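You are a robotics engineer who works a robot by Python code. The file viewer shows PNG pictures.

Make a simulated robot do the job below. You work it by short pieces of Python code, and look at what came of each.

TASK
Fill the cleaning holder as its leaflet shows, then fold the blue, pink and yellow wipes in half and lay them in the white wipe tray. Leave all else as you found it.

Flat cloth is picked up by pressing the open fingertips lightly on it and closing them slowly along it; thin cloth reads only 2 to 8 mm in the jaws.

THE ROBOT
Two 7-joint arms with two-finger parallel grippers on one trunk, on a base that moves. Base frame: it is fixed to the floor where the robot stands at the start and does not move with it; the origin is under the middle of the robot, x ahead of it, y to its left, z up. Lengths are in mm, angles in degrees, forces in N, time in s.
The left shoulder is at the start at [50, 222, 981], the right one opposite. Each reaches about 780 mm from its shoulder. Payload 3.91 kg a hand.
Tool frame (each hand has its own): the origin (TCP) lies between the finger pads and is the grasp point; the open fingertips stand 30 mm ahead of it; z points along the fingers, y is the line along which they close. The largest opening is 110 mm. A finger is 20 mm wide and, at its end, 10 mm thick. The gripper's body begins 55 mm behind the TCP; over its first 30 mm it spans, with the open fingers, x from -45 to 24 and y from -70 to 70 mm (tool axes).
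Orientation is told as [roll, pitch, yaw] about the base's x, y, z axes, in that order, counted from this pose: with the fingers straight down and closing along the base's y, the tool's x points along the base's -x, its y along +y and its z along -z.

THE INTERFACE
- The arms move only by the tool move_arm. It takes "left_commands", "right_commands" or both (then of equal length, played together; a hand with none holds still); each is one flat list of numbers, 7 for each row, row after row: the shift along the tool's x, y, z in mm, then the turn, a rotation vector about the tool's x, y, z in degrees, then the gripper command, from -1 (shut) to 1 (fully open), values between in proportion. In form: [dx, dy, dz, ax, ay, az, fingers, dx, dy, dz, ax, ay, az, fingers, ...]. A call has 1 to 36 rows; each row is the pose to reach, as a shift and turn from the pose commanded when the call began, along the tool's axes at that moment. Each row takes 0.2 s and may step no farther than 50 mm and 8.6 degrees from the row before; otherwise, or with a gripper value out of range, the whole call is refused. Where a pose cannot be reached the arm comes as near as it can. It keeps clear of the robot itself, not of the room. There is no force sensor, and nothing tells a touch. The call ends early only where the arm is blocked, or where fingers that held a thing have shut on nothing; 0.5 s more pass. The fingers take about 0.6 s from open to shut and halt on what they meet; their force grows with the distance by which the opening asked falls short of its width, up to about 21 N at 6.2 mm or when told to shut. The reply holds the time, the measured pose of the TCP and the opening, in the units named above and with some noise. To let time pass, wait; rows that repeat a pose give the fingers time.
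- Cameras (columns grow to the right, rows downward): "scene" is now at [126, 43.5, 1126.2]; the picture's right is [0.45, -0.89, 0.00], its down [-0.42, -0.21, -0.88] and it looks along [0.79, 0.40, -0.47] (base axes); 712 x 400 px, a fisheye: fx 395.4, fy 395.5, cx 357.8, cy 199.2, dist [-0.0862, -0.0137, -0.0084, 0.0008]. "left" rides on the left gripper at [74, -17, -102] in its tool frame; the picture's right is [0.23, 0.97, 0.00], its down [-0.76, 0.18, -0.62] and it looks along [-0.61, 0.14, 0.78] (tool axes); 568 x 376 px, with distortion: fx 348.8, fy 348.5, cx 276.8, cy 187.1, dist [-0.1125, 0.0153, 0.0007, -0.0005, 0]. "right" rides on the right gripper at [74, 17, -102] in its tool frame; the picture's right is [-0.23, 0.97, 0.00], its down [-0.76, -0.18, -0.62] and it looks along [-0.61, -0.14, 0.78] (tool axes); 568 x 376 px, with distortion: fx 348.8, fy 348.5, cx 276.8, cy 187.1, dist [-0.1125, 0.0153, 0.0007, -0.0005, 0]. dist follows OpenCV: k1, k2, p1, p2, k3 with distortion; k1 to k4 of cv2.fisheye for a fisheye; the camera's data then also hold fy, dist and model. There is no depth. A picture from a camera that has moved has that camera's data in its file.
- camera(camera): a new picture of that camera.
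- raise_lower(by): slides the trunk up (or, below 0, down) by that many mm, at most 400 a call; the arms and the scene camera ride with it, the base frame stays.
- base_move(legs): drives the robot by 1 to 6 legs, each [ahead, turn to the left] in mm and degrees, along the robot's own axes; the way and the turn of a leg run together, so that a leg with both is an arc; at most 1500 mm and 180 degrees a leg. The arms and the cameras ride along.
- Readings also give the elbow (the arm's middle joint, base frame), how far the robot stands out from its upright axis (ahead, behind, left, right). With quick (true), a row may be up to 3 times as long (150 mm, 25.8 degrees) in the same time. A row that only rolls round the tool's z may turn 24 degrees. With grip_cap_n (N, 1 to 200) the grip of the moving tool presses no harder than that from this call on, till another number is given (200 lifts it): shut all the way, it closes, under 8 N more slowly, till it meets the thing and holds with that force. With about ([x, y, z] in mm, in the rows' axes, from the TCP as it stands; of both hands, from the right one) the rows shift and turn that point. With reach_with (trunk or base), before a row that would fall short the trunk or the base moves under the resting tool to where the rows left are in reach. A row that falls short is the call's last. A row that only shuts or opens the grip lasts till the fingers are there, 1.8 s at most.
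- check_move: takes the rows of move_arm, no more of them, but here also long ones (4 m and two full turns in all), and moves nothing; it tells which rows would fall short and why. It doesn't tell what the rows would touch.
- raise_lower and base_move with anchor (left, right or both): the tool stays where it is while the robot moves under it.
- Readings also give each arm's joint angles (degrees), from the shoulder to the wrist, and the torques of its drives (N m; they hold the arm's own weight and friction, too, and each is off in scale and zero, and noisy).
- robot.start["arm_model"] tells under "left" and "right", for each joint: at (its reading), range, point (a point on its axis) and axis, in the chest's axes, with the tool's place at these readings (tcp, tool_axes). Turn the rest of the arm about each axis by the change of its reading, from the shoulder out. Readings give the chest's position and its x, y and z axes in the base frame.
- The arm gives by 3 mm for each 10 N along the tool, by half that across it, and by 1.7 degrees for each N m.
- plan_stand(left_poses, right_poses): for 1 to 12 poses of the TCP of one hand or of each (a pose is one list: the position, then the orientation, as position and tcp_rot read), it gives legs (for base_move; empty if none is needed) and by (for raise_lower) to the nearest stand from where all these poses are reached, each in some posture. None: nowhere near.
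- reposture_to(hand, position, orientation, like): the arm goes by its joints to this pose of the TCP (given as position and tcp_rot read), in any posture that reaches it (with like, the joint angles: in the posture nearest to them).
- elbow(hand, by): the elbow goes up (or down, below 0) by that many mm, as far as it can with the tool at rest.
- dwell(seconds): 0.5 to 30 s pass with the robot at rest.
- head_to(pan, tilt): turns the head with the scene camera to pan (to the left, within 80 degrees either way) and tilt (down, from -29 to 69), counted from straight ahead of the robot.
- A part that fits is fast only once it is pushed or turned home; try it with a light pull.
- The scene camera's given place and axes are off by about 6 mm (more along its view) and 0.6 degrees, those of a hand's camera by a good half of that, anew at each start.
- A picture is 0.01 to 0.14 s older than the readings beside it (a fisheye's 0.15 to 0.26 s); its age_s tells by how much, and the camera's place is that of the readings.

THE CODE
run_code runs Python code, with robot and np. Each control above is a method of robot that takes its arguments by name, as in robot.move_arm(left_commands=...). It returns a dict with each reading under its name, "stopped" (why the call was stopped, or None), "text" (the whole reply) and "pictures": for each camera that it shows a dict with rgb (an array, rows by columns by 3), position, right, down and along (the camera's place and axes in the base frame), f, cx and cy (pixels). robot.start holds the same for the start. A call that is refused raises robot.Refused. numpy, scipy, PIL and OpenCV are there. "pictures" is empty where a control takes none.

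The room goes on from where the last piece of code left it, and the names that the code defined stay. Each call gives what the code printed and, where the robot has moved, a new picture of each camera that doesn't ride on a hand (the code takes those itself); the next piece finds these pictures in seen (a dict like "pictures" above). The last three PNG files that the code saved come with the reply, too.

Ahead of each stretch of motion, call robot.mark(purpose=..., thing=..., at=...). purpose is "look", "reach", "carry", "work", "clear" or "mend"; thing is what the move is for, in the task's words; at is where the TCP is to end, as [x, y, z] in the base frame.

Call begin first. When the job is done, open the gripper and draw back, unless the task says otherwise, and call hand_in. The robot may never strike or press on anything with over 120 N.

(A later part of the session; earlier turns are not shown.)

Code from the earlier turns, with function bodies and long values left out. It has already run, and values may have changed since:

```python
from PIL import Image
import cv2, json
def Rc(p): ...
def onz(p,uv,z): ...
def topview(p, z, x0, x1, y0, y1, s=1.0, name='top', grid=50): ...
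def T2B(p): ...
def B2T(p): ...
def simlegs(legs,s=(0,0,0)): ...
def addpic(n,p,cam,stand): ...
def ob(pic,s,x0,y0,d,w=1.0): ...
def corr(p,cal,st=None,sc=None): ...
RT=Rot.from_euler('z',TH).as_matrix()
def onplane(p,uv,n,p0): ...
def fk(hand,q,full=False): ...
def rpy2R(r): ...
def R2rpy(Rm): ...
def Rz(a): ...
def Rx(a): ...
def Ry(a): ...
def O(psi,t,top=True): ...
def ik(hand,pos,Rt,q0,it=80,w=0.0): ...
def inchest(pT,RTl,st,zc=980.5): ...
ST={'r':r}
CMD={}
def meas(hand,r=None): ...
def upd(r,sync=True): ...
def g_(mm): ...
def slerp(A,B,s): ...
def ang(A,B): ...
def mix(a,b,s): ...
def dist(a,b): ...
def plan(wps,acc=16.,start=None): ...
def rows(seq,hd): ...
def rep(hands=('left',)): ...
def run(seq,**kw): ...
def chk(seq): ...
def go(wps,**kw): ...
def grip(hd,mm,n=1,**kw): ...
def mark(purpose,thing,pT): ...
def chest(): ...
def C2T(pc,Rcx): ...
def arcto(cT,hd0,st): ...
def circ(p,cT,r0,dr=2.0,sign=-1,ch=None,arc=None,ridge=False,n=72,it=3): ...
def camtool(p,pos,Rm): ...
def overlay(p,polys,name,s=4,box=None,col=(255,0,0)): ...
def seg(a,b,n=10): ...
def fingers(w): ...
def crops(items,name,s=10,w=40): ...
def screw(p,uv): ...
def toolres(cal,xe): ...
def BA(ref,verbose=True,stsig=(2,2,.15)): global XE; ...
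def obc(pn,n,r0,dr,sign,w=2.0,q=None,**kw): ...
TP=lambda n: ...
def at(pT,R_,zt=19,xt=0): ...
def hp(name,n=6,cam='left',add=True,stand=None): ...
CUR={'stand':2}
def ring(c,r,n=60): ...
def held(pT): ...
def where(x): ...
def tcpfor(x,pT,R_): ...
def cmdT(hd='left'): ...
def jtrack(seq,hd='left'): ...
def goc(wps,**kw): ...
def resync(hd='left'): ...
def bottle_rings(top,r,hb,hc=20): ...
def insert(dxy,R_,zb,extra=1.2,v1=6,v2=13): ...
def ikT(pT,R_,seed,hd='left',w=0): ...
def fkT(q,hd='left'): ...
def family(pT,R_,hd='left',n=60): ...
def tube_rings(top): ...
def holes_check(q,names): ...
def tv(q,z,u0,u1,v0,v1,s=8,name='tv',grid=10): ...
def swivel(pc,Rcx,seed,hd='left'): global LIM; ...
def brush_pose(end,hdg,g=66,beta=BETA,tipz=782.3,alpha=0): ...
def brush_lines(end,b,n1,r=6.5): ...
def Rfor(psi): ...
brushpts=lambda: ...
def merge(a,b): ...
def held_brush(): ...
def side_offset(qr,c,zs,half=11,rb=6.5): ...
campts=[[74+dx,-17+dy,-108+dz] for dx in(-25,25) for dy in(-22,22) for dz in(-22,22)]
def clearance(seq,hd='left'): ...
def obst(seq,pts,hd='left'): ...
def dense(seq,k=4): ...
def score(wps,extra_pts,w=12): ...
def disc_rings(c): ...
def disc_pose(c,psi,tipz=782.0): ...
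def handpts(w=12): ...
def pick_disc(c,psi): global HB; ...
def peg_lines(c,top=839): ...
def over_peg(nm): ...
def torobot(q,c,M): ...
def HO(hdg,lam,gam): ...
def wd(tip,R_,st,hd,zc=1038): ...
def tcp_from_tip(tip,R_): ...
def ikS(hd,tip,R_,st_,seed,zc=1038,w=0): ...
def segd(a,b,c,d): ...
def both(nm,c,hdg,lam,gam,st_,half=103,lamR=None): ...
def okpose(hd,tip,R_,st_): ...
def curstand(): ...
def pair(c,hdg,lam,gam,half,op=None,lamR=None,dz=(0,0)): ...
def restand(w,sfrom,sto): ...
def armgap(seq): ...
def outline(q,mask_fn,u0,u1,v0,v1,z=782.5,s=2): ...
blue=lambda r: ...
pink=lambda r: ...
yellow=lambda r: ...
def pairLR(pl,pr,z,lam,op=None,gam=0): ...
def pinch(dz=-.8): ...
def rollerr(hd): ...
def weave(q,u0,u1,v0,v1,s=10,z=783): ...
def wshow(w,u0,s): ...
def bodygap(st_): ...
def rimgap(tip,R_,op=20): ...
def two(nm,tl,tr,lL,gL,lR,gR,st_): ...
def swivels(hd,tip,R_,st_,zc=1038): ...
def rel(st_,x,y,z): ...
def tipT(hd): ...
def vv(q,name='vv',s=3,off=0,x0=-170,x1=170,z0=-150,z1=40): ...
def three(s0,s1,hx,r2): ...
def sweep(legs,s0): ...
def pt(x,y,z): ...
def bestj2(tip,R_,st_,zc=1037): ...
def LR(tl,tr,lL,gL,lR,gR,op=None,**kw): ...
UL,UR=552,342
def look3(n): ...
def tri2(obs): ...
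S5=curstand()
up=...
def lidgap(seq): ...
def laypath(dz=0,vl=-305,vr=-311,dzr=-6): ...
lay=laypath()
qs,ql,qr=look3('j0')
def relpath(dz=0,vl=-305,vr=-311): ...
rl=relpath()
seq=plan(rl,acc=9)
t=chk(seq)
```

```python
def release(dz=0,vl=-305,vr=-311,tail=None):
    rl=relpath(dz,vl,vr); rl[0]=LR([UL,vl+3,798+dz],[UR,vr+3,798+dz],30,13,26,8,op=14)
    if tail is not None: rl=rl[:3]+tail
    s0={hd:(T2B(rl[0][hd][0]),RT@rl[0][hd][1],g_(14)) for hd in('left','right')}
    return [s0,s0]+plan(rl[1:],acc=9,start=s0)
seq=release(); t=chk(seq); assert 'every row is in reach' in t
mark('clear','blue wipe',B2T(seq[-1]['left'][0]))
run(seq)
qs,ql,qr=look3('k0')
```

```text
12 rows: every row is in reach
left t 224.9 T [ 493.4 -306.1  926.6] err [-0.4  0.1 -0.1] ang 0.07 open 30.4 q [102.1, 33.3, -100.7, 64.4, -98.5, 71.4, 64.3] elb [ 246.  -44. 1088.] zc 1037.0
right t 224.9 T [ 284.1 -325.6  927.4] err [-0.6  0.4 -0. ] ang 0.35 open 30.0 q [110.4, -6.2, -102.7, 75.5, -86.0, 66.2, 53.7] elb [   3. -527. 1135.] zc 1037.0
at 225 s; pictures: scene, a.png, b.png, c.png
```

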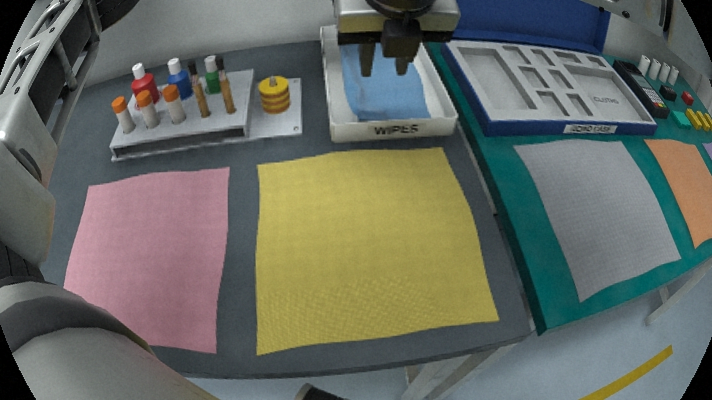

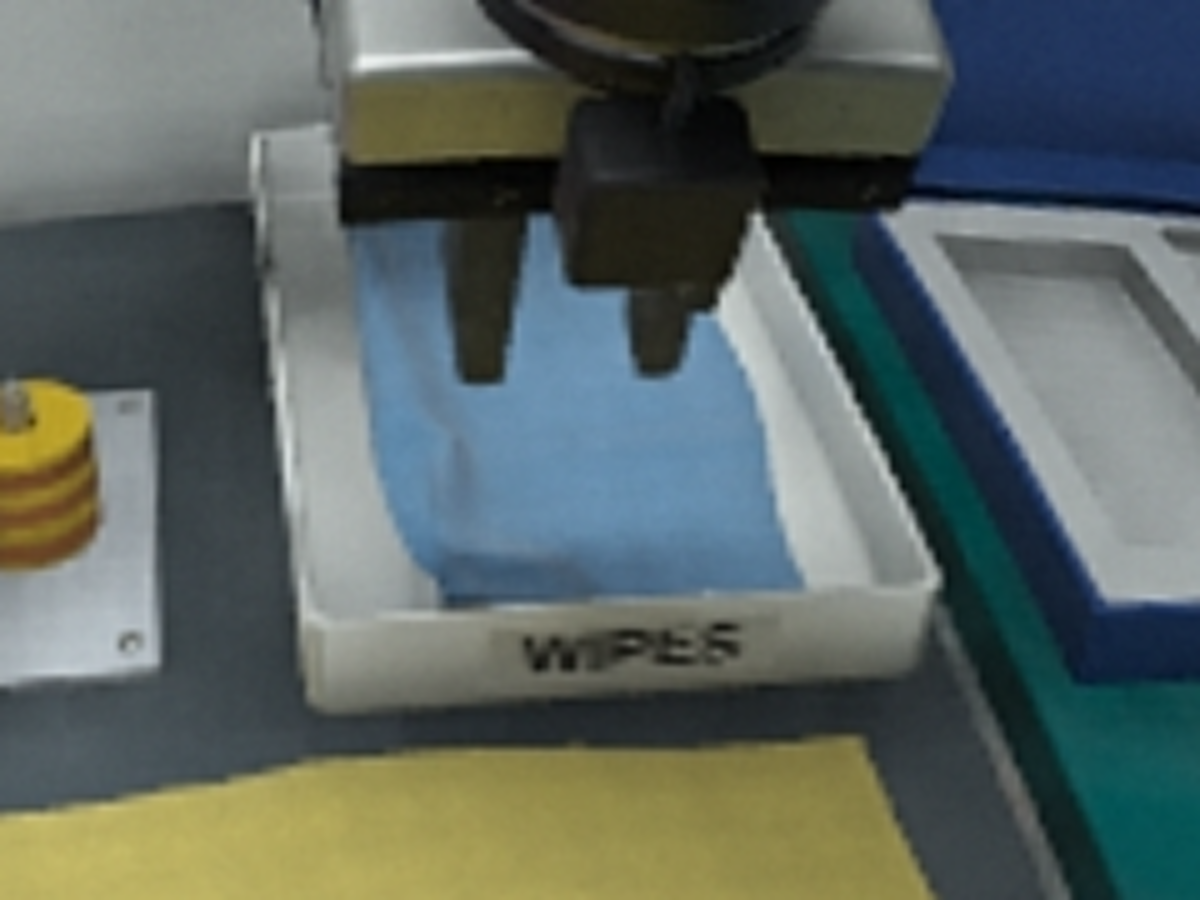

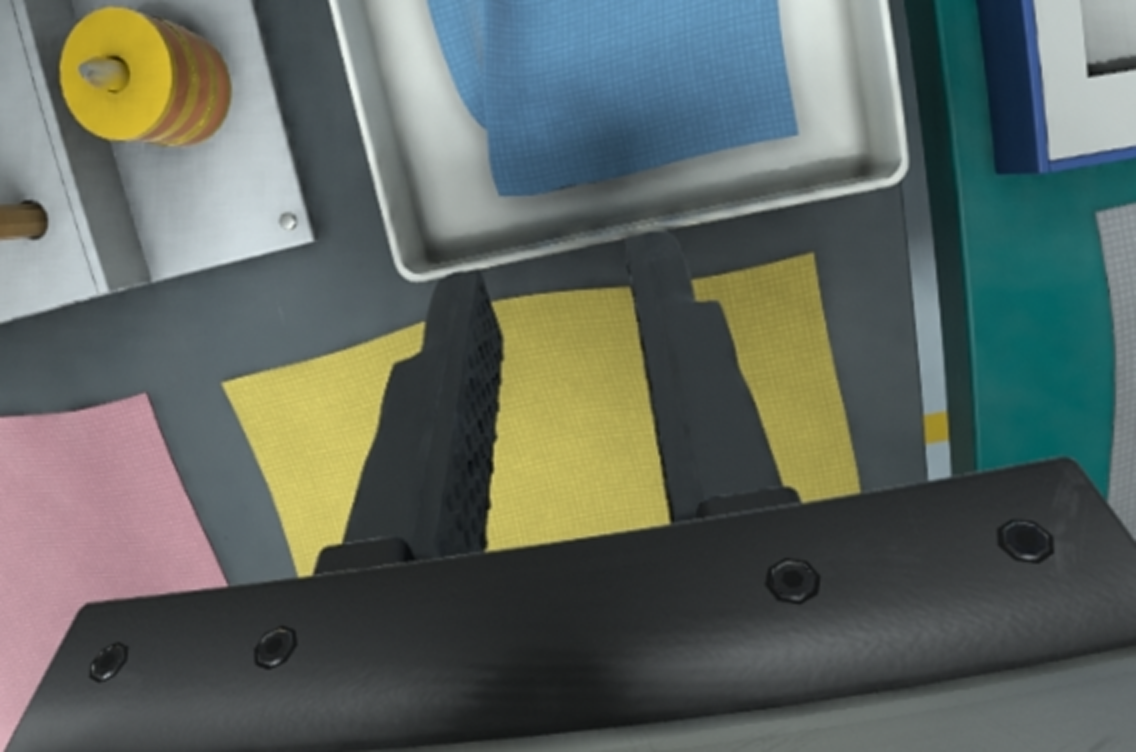

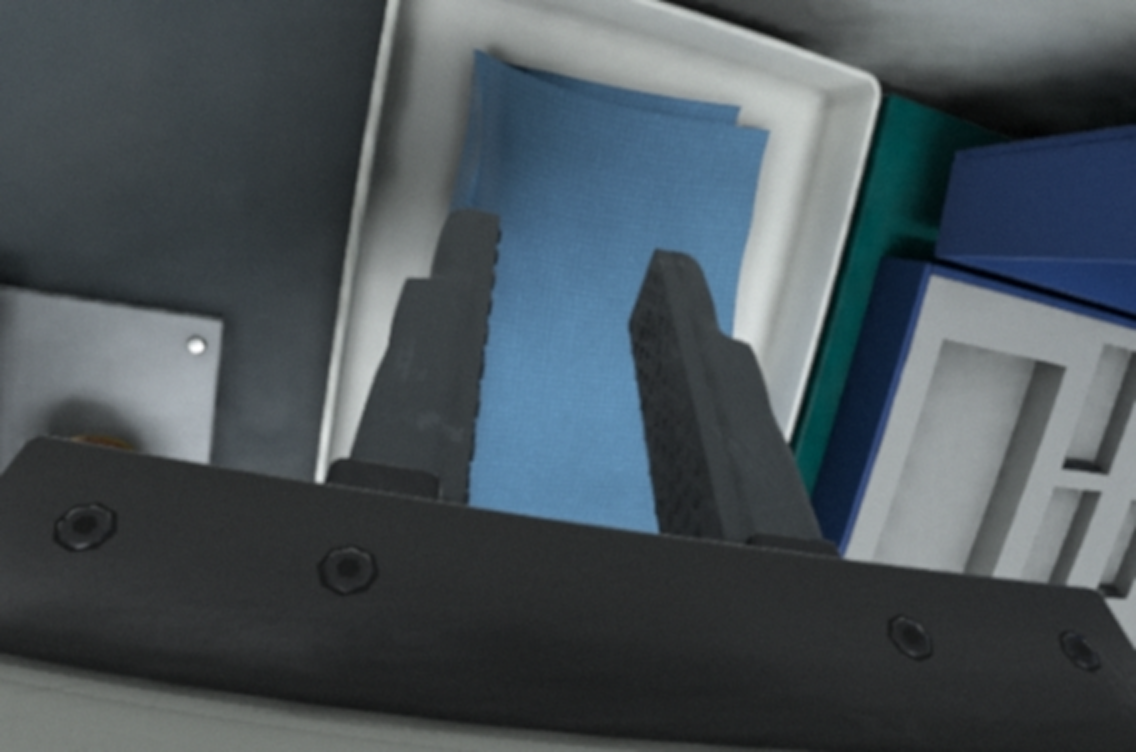

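```python
qr=hp('k1r',cam='right',n=12); ql=hp('k1l',cam='left',n=12); qs=hp('k1s',cam='scene',n=12)
tv(ql,787,440,610,-450,-250,5,'c',20); tv(qr,787,290,410,-440,-260,7,'b',20)
Image.fromarray(cv2.resize(qs['rgb'][60:140,325:455],None,fx=10,fy=10,interpolation=cv2.INTER_CUBIC)).save('a.png')
```

```text
at 225 s; pictures: c.png, b.png, a.png
```

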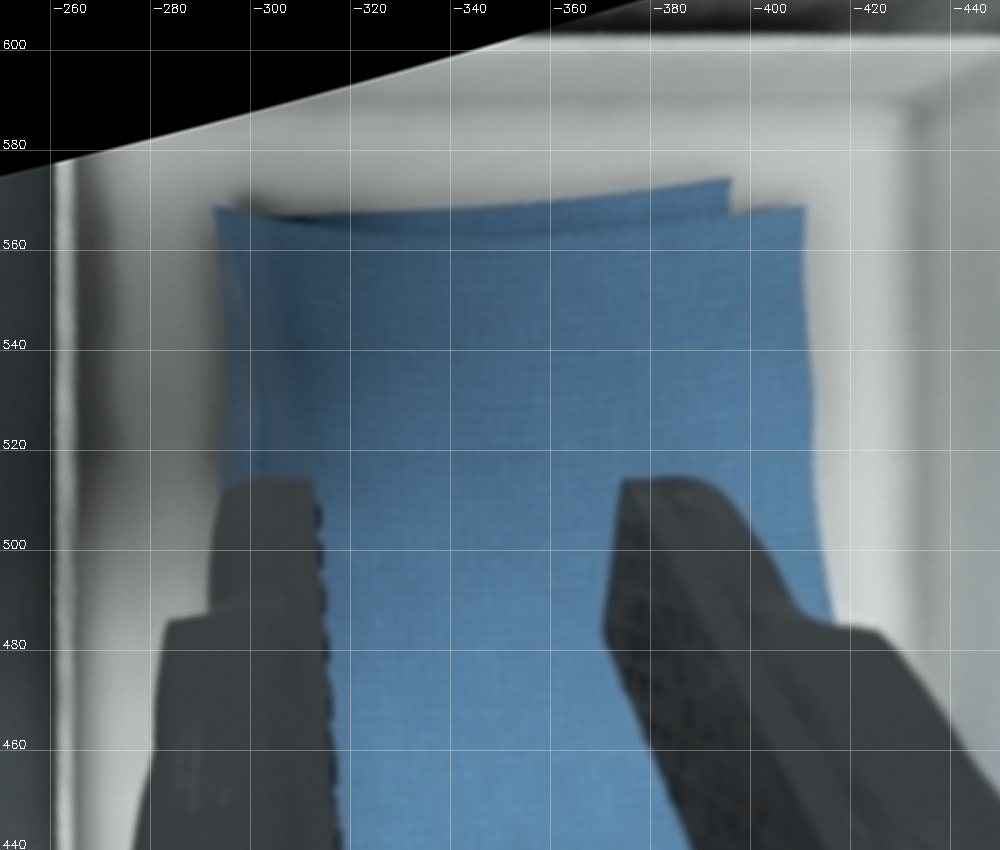

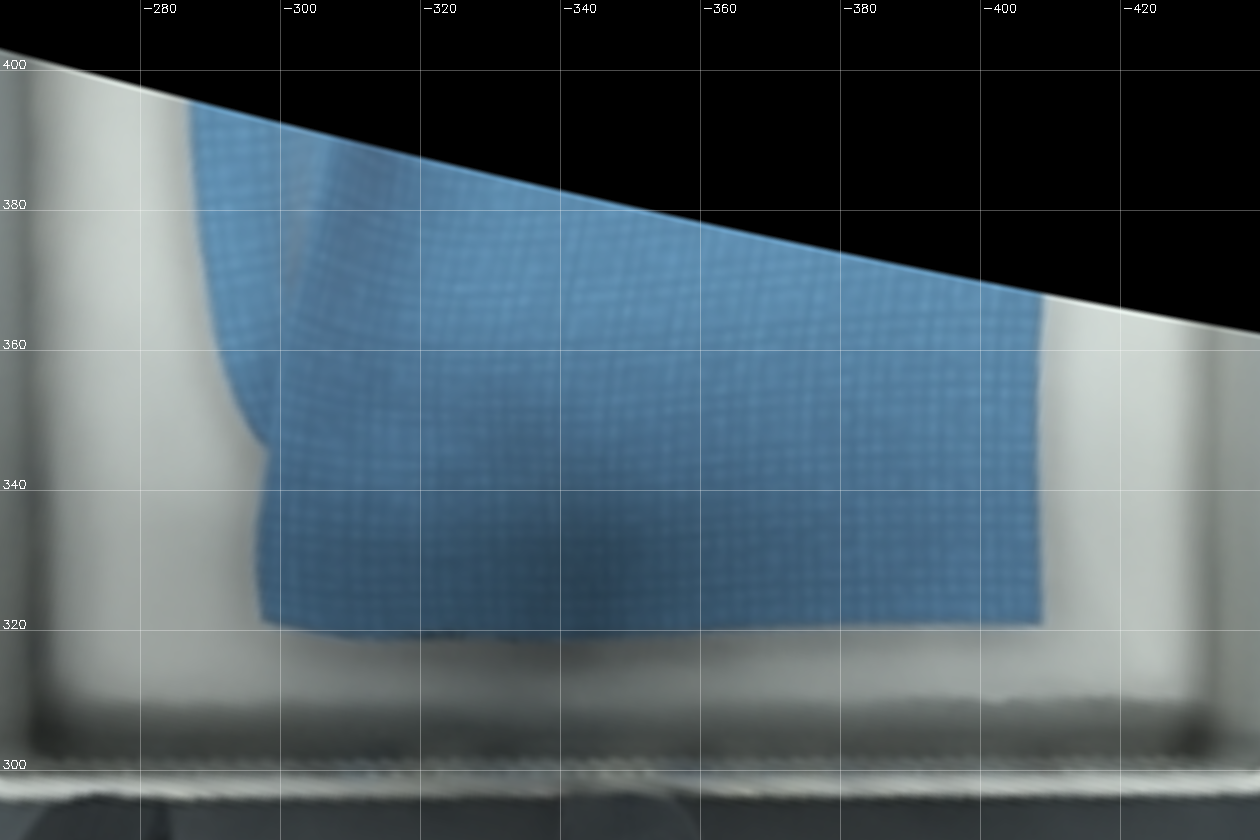

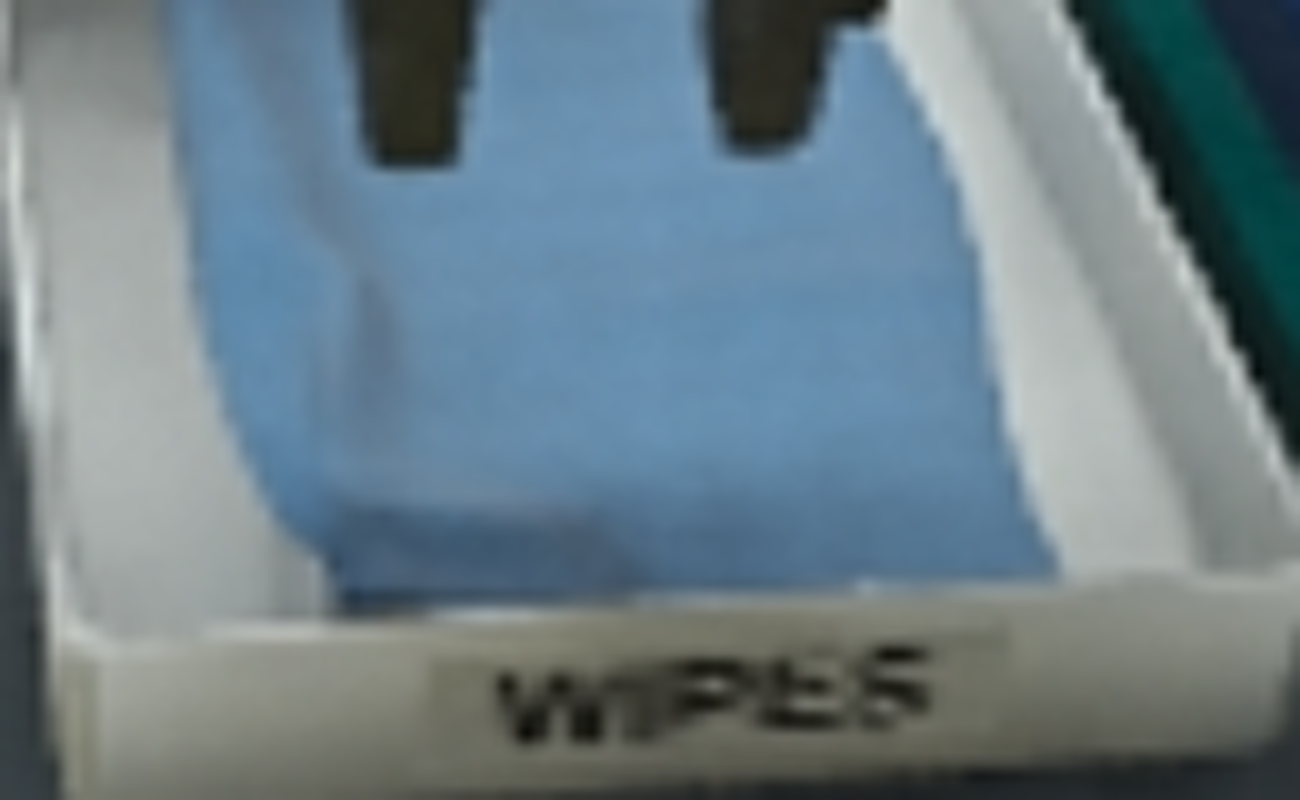

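```python
m,us,vs=outline(qs,pink,0,320,-150,160)
for v in(115,105,95,0,-97,-107,-115):
    j=np.argmin(abs(vs-v)); uu=us[m[:,j]]; print('v',v,uu.min(),uu.max(),(uu.min()+uu.max())/2)
for u in(140,155,170):
    i=np.argmin(abs(us-u)); vv_=vs[m[i]]; print('u',u,vv_.min(),vv_.max())
tv(qs,783,-20,320,-450,170,2,'a',20)
s=curstand()
for H in(-2,4,10,16):
    st_=(s[0],s[1],H); print(H,bodygap(st_))
    R_=HO(90,10,0)
    ql_,el,pl=ikS('left',np.array([157,105,783.]),R_,st_,[100,43,-110,100,-94,81,122]); qr_,er,pr=ikS('right',np.array([157,-107,783.]),R_,st_,[110,0,-115,100,-70,50,10])
    print('  ',ql_.round(0),round(el,1),qr_.round(0),round(er,1),round(segd(pl[3],pl[5],pr[3],pr[5])))
```

```text
v 115 93.0 274.0 183.5
v 105 90.5 273.5 182.0
v 95 88.0 273.5 180.75
v 0 51.0 281.0 166.0
v -97 24.5 273.5 149.0
v -107 23.5 273.0 148.25
v -115 23.0 273.5 148.25
u 140 -126.5 125.5
u 155 -127.5 125.0
u 170 -127.5 123.5
-2 (44, 109)
   [ 105.   73. -115.  125.  -99.   87.  143.] 0.0 [ 108.   -5. -115.   92.  -71.   54.   -3.] 0.0 212
4 (49, 104)
   [ 103.   63. -114.  119.  -97.   85.  142.] 0.0 [ 110.    1. -117.   98.  -73.   52.    2.] 0.0 212
10 (67, 88)
   [ 102.   53. -112.  114.  -95.   83.  140.] 0.0 [ 112.    7. -120.  104.  -74.   50.    7.] 0.0 212
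16 (61, 74)
   [ 100.   44. -110.  108.  -94.   83.  138.] 0.0 [ 114.   13. -123.  110.  -76.   48.   13.] 0.0 212
at 225 s; pictures: a.png
```

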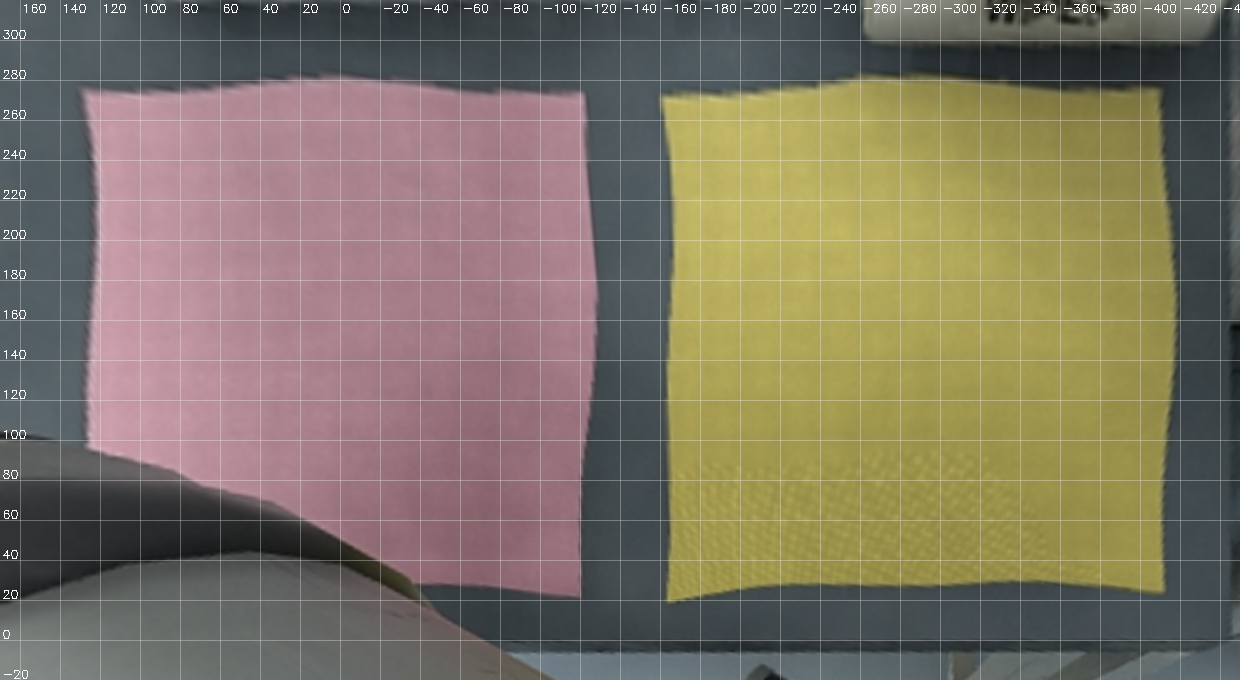

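```python
S5=curstand(); S6=(S5[0],S5[1],2.)
PL=[156,105]; PR=[155.5,-107]
pre=pairLR(PL,PR,870,10,42)
w=restand(pre,S6,S5); w['v']=40
seq=plan([w]); t=chk(seq); print(armgap(seq)); 
for hd in('left','right'): print(w[hd][0].round(),jtrack(seq,hd)[-1]); obst(seq,handpts(42)+campts,hd)
sw=[{hd:(T2B(x[hd][0]),RT@x[hd][1],0) for hd in('left','right')} for x in[restand(pre,S6,(S5[0],S5[1],h_)) for h_ in np.linspace(S5[2],2,12)]]
g1=obst(sw,handpts(42)+campts,'left'); g2=obst(seq,handpts(42)+campts,'left')
assert 'every row is in reach' in t and min(g1,g2)>25
mark('reach','pink wipe',pre['left'][0])
run(seq)
r=robot.base_move(legs=[[0,float(2-S5[2])]]); upd(r); print(r['stopped'],np.round(curstand(),1)); rep(['left','right'])
```

```text
11 rows: every row is in reach
42
[ 269. -130.  900.] (array([ 110.55,   67.56, -103.4 ,  121.07,  -86.87,   98.57,  139.99]), np.float64(5.23141584483471e-05))
nearest (27.5, 6, (354.2, -123.3)) zmin 868
[ 159. -311.  900.] (array([105.66,   4.47, -96.53,  96.25, -75.34,  73.26,   2.2 ]), np.float64(2.3459806925034085e-05))
nearest (139.6, 0, (390.5, -185.5)) zmin 868
nearest (41.4, 0, (354.2, -123.3)) zmin 868
nearest (27.5, 6, (354.2, -123.3)) zmin 868
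left t 227.6 T [ 269.2 -130.3  899.8] err [-0.3 -0.2  0.3] ang 0.14 open 41.6 q [109.3, 67.6, -101.9, 121.1, -87.1, 99.2, 140.1] elb [ 193.  123. 1077.] zc 1037.0
right t 227.6 T [ 159.1 -310.8  899.4] err [-0.2  0.4 -0.1] ang 0.25 open 41.6 q [105.3, 4.3, -96.2, 96.2, -75.8, 73.8, 2.5] elb [ -14. -580. 1114.] zc 1037.0
None [-199.5 -218.5    2.2]
left t 229.7 T [154.7 101.3 899.4] err [0. 0. 0.] ang 0.0 open 41.6 q [109.1, 67.7, -101.8, 121.0, -87.1, 99.2, 140.2] elb [ -43.  278. 1076.] zc 1037.0
right t 229.7 T [ 155.  -110.1  899.5] err [0. 0. 0.] ang 0.0 open 41.6 q [105.2, 4.3, -96.1, 96.0, -75.7, 73.9, 2.0] elb [ 147. -430. 1113.] zc 1037.0
at 230 s; pictures: scene
```

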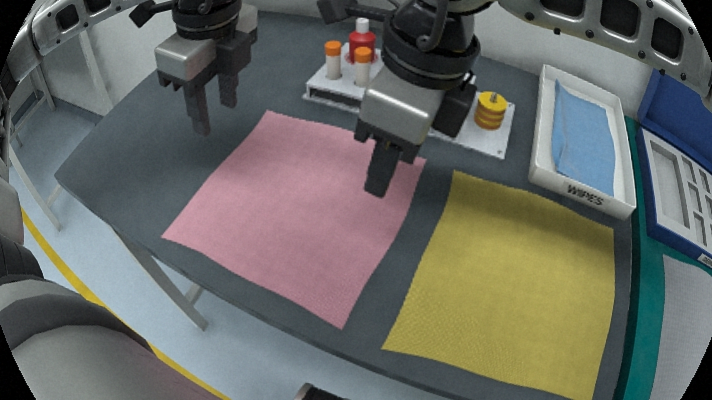

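```python
CUR['stand']=6
qs=hp('m0s',cam='scene',n=10); ql=hp('m0l',cam='left',n=4); qr=hp('m0r',cam='right',n=4)
a=tv(ql,782.5,0,300,20,170,3,'t1',20); b=tv(qr,782.5,0,300,-170,-20,3,'t2',20)
Image.fromarray(np.hstack([np.array(Image.open('t1.png')),np.array(Image.open('t2.png'))])).save('b.png')
for nm,q,vv_ in(('L',ql,(112,105,98)),('R',qr,(-100,-107,-114)),('S',qs,(105,-107))):
    raw=tv(q,782.5,0,320,-150,160,4,None,0).astype(int); m=pink(raw); us=np.arange(320,0,-.25); vs=np.arange(160,-150,-.25)
    m=cv2.morphologyEx(m.astype(np.uint8),cv2.MORPH_OPEN,np.ones((5,5),np.uint8))>0
    for v in vv_:
        j=np.argmin(abs(vs-v)); uu=us[m[:,j]&(us<295)]; print(nm,v,uu.min(),uu.max(),(uu.min()+uu.max())/2)
tv(qs,787,290,610,-450,-250,3,'a',20);
```

```text
L 112 25.0 275.0 150.0
L 105 26.5 275.0 150.75
L 98 27.5 275.0 151.25
R -100 24.25 273.75 149.0
R -107 23.25 273.75 148.5
R -114 22.25 274.0 148.125
S 105 26.0 273.75 149.875
S -107 23.5 256.5 140.0
at 230 s; pictures: t2.png, b.png, a.png
```

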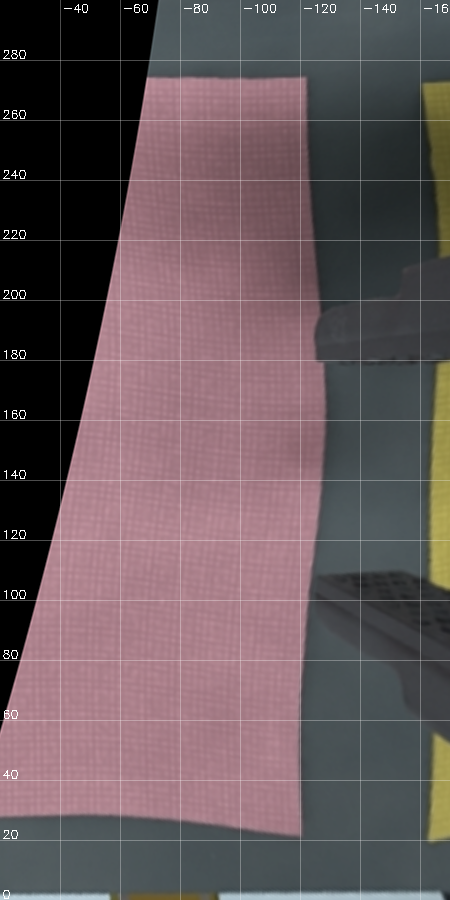

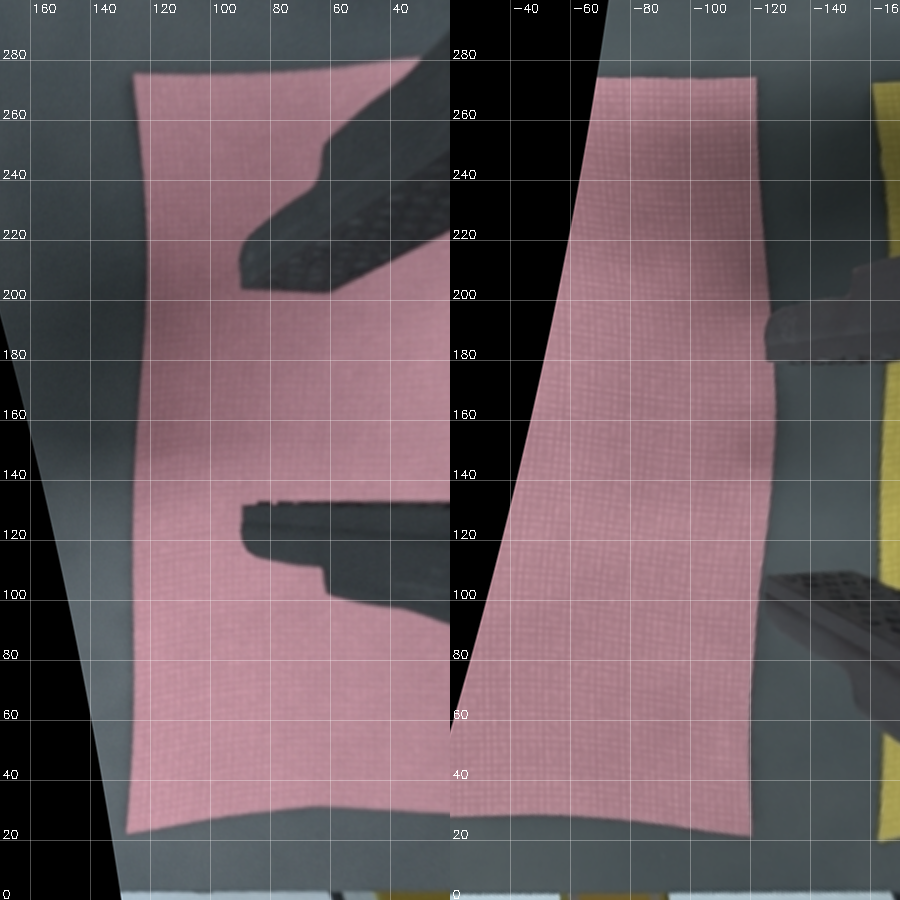

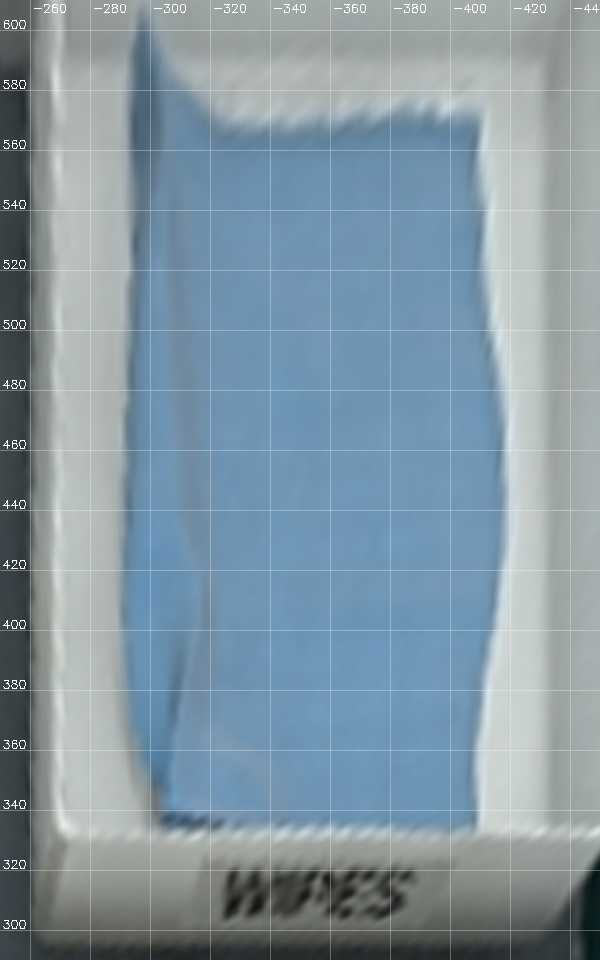

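```python
PL=[159.5,104]; PR=[157.5,-107]
wps=[dict(pairLR(PL,PR,795,10,38),v=30,b=6),dict(pairLR(PL,PR,780.8,10,38),v=7)]
seq=plan(wps); t=chk(seq); assert 'every row is in reach' in t
mark('reach','pink wipe',wps[-1]['left'][0])
run(seq); print(rollerr('left'),rollerr('right'))
def both_tv(n,u0,u1,vl,vr,s=3):
    ql=hp(n+'l',cam='left',n=4); qr=hp(n+'r',cam='right',n=4)
    tv(ql,783,u0,u1,*vl,s,'t1',20); tv(qr,783,u0,u1,*vr,s,'t2',20)
    im=np.hstack([np.array(Image.open('t1.png')),np.array(Image.open('t2.png'))]); import os; os.remove('t1.png'); os.remove('t2.png'); Image.fromarray(im).save(n+'.png'); return ql,qr
both_tv('n0',0,300,(20,170),(-170,-20))
run([{hd:(CMD[hd][0],CMD[hd][1],g_(o)) for hd in('left','right')} for o in(34,30,26,22,18,14,8,0,0)])
ql,qr=both_tv('n1',0,300,(20,170),(-170,-20))
```

```text
6 rows: every row is in reach
left t 231.2 T [159.2  98.8 812.4] err [-0.3 -0.   2.1] ang 0.21 open 38.6 q [97.5, 66.4, -106.7, 120.5, -98.7, 88.0, 141.7] elb [ -32.  276. 1050.] zc 1037.3
right t 231.2 T [ 157.1 -112.   813. ] err [-0.4  0.2  2.7] ang 0.12 open 38.6 q [97.0, 3.2, -104.1, 96.3, -85.1, 65.9, 4.6] elb [ 155. -424. 1069.] zc 1037.3
0.0 -7.951386703658792e-16
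left t 239.4 T [159.7  98.6 812.5] err [ 0.3 -0.2  2.2] ang 0.44 open 6.9 q [97.4, 66.7, -106.4, 120.7, -98.8, 87.7, 141.7] elb [ -33.  276. 1049.] zc 1037.0
right t 239.4 T [ 157.7 -111.8  813. ] err [0.3 0.4 2.7] ang 0.2 open 2.3 q [96.9, 3.4, -103.9, 96.2, -85.1, 65.8, 4.4] elb [ 155. -425. 1068.] zc 1037.0
at 239 s; pictures: scene, n0.png, n1.png
```

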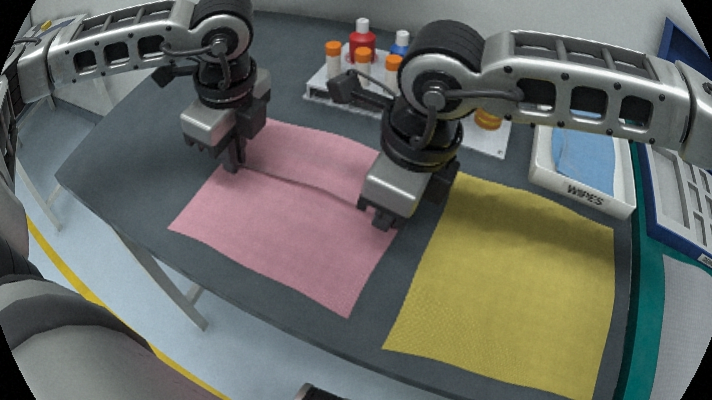

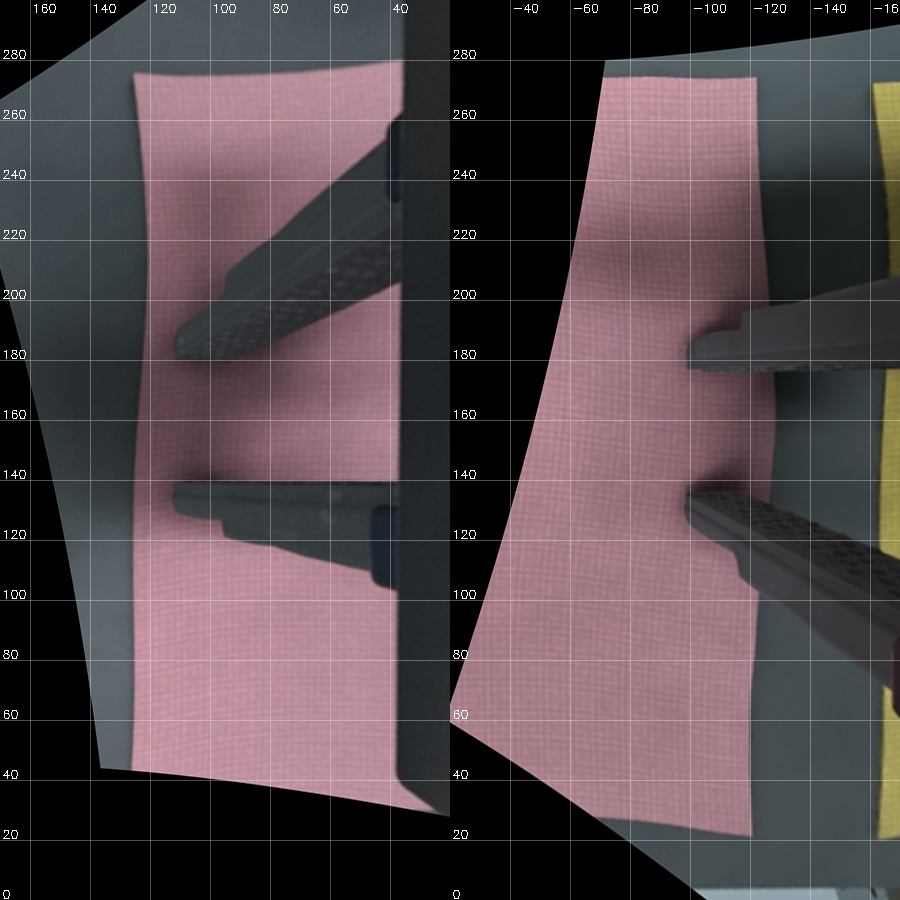

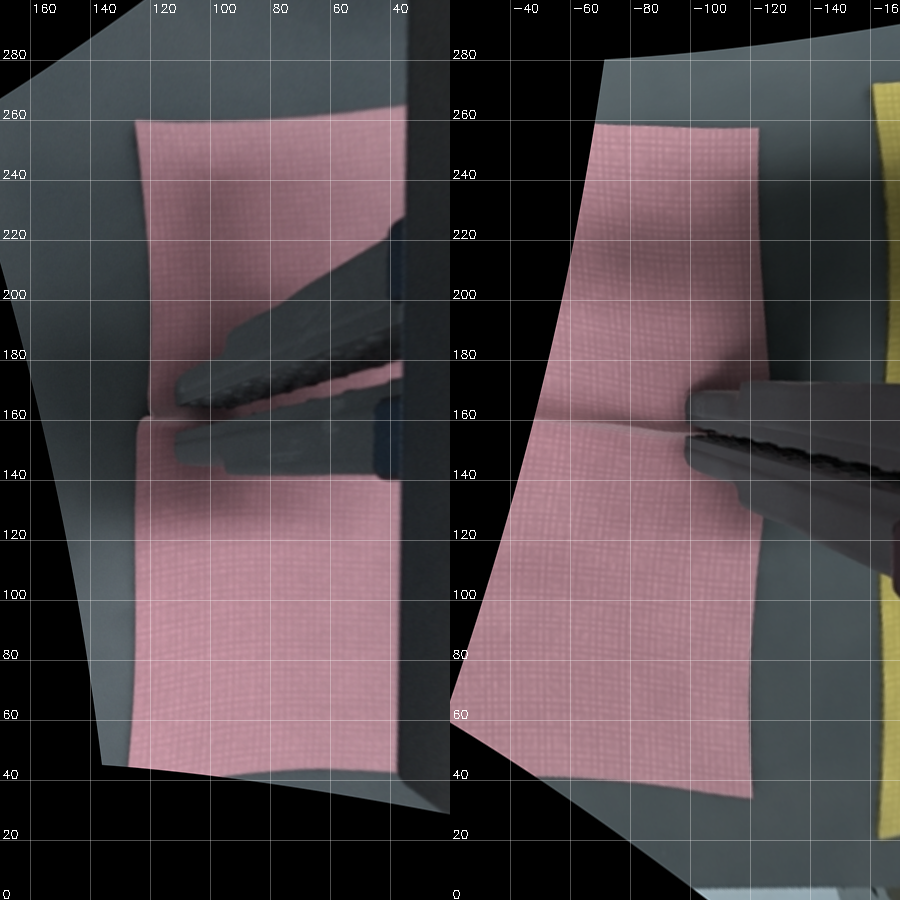

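```python
S6=curstand(); S7=(S6[0],S6[1],-29.)
tl,tr=tipT('left'),tipT('right'); HALF=np.linalg.norm((tl-tr)[:2])/2-.5; print(HALF)
c0=(tl+tr)/2; h0=np.degrees(np.arctan2(*(tl-tr)[1::-1]))
s0={hd:(CMD[hd][0]+[0,0,2.8],CMD[hd][1],-1.) for hd in('left','right')}
wps=[dict(pair([*c0[:2],815],h0,10,0,HALF),v=16,b=15),dict(pair([*c0[:2],890],h0,11,0,HALF),v=26,b=40),dict(pair(rel(S6,408,120,962),S6[2]+64,15,3,HALF),v=28)]
seq=[s0]+plan(wps,acc=11,start=s0); t=chk(seq); print(armgap(seq)); clearance(seq,'left')
for hd in('left','right'): print(jtrack(seq,hd)[-1])
w0=wps[-1]
for h_ in(2,-8,-18,-29): w=restand(w0,S6,(S6[0],S6[1],h_)); print(h_,w['left'][0].round(),w['right'][0].round())
assert 'every row is in reach' in t
mark('work','pink wipe',wps[-1]['left'][0])
run(seq)
assert min(ST['r']['left_opening'],ST['r']['right_opening'])>1.2
qs=hp('o0s',cam='scene',n=2); Image.fromarray(cv2.resize(qs['rgb'],None,fx=2,fy=2,interpolation=cv2.INTER_CUBIC)).save('a.png')
```

```text
105.00473923004598
13 rows: every row is in reach
58
gaps {'wrist': 147, 'flange': 138, 'cam': 138, 'bodyA': 126, 'bodyB': 180}
(array([113.41,  42.34, -93.95, 102.62, -84.8 , 103.64, 122.72]), np.float64(9.910859299291229e-08))
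(array([117.17,  20.62, -90.87, 109.93, -72.26,  77.3 ,  25.67]), np.float64(5.0478242562039465e-05))
2 [242.   5. 991.] [ 157. -187.  991.]
-8 [274. -75. 991.] [ 157. -250.  991.]
-18 [ 292. -160.  991.] [ 146. -311.  991.]
-29 [ 294. -255.  991.] [ 122. -375.  991.]
left t 242.4 T [241.3   6.6 991.1] err [0.2 0.2 0.2] ang 0.41 open 2.3 q [114.3, 42.2, -95.0, 102.3, -84.0, 103.2, 122.7] elb [  49.  199. 1131.] zc 1036.6
right t 242.4 T [ 156.2 -185.9  990.8] err [-0.3 -0.1 -0.1] ang 0.07 open 2.3 q [117.6, 20.8, -91.3, 110.1, -71.9, 76.9, 25.5] elb [ 115. -516. 1169.] zc 1036.6
at 242 s; pictures: scene, a.png
```

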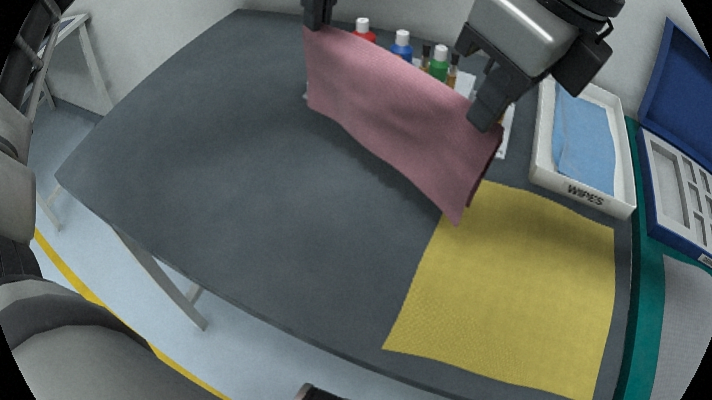

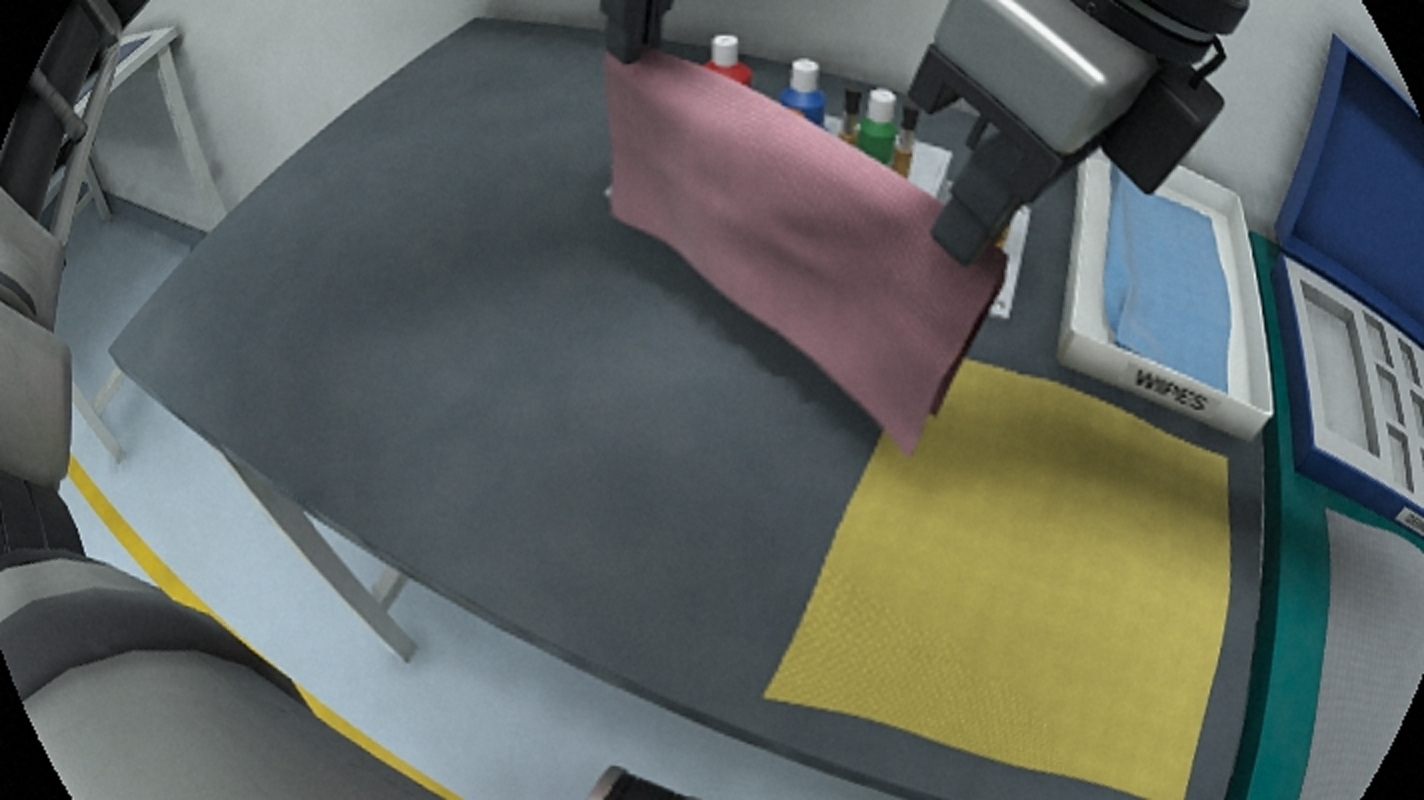

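```python
hov=LR([UL,-454,946],[UR,-455,946],33,38,26,18,v=26)
mark('carry','pink wipe',hov['left'][0])
r=robot.base_move(legs=[[0,float(-29-curstand()[2])]]); upd(r); print(r['stopped'],np.round(curstand(),1)); CUR['stand']=7
assert r['stopped'] is None
wps=[LR([505,-425,958],[300,-440,958],30,32,24,15,v=30,b=30),hov]; wps[1]['v']=16
# keep the hands' spacing on the way
seq=plan(wps,acc=8); t=chk(seq); print(lidgap(seq),armgap(seq)); clearance(seq,'left')
print([round(np.linalg.norm((s['left'][0]+30*s['left'][1][:,2])-(s['right'][0]+30*s['right'][1][:,2]))) for s in seq])
```

```text
None [-199.3 -218.5  -29.3]
15 rows: every row is in reach
13.2 52
gaps {'wrist': 138, 'flange': 108, 'cam': 46, 'bodyA': 102, 'bodyB': 102}
[209, 208, 206, 203, 202, 201, 201, 202, 203, 204, 206, 207, 208, 210, 210]
at 245 s; pictures: scene
```

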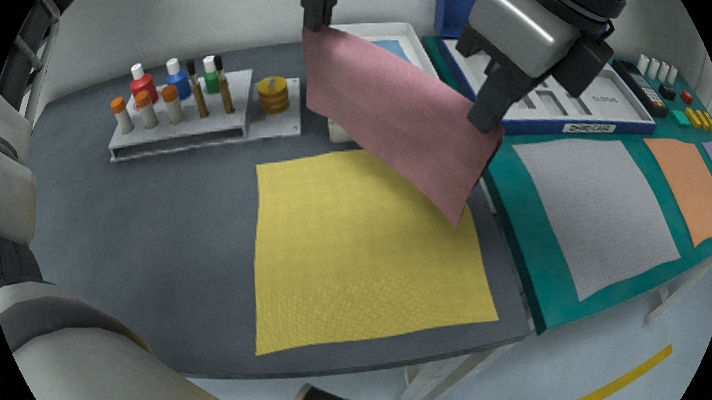

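```python
def pw(c,hdg,lL,gL,lR,gR,half,op=None,**kw):
    b=np.array([np.cos(np.radians(hdg)),np.sin(np.radians(hdg)),0]); c=np.array(c,float); RL,RR_=HO(hdg,lL,gL),HO(hdg,lR,gR)
    return dict(left=(tcp_from_tip(c+half*b,RL),RL,op),right=(tcp_from_tip(c-half*b,RR_),RR_,op),**kw)
wps=[pw([305,-375,962],18,22,17,19,9,HALF,v=30,b=30),pw([405,-432,956],4,30,32,24,15,HALF,v=26,b=20),dict(hov,v=14)]
seq=plan(wps,acc=8); t=chk(seq); print(lidgap(seq),armgap(seq))
print([round(np.linalg.norm((s['left'][0]+30*s['left'][1][:,2])-(s['right'][0]+30*s['right'][1][:,2]))) for s in seq])
assert 'every row is in reach' in t and lidgap(seq)>8
mark('carry','pink wipe',hov['left'][0])
run(seq)
qs,ql,qr=look3('p0')
```

```text
16 rows: every row is in reach
13.2 57
[210, 209, 208, 208, 209, 209, 209, 209, 209, 209, 209, 210, 210, 210, 210, 210]
left t 249.7 T [ 534.6 -439.2  966.2] err [-1.1 -0.7  0.4] ang 0.21 open 2.3 q [94.6, 18.1, -87.2, 41.1, -99.6, 48.2, 67.4] elb [ 240. -126. 1061.] zc 1037.1
right t 249.7 T [ 328.7 -447.5  971.1] err [-0.2 -0.8 -0.5] ang 0.2 open 2.3 q [112.1, -3.8, -105.2, 62.7, -92.1, 74.3, 34.3] elb [  -5. -539. 1143.] zc 1037.1
at 250 s; pictures: scene, a.png, b.png, c.png
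```

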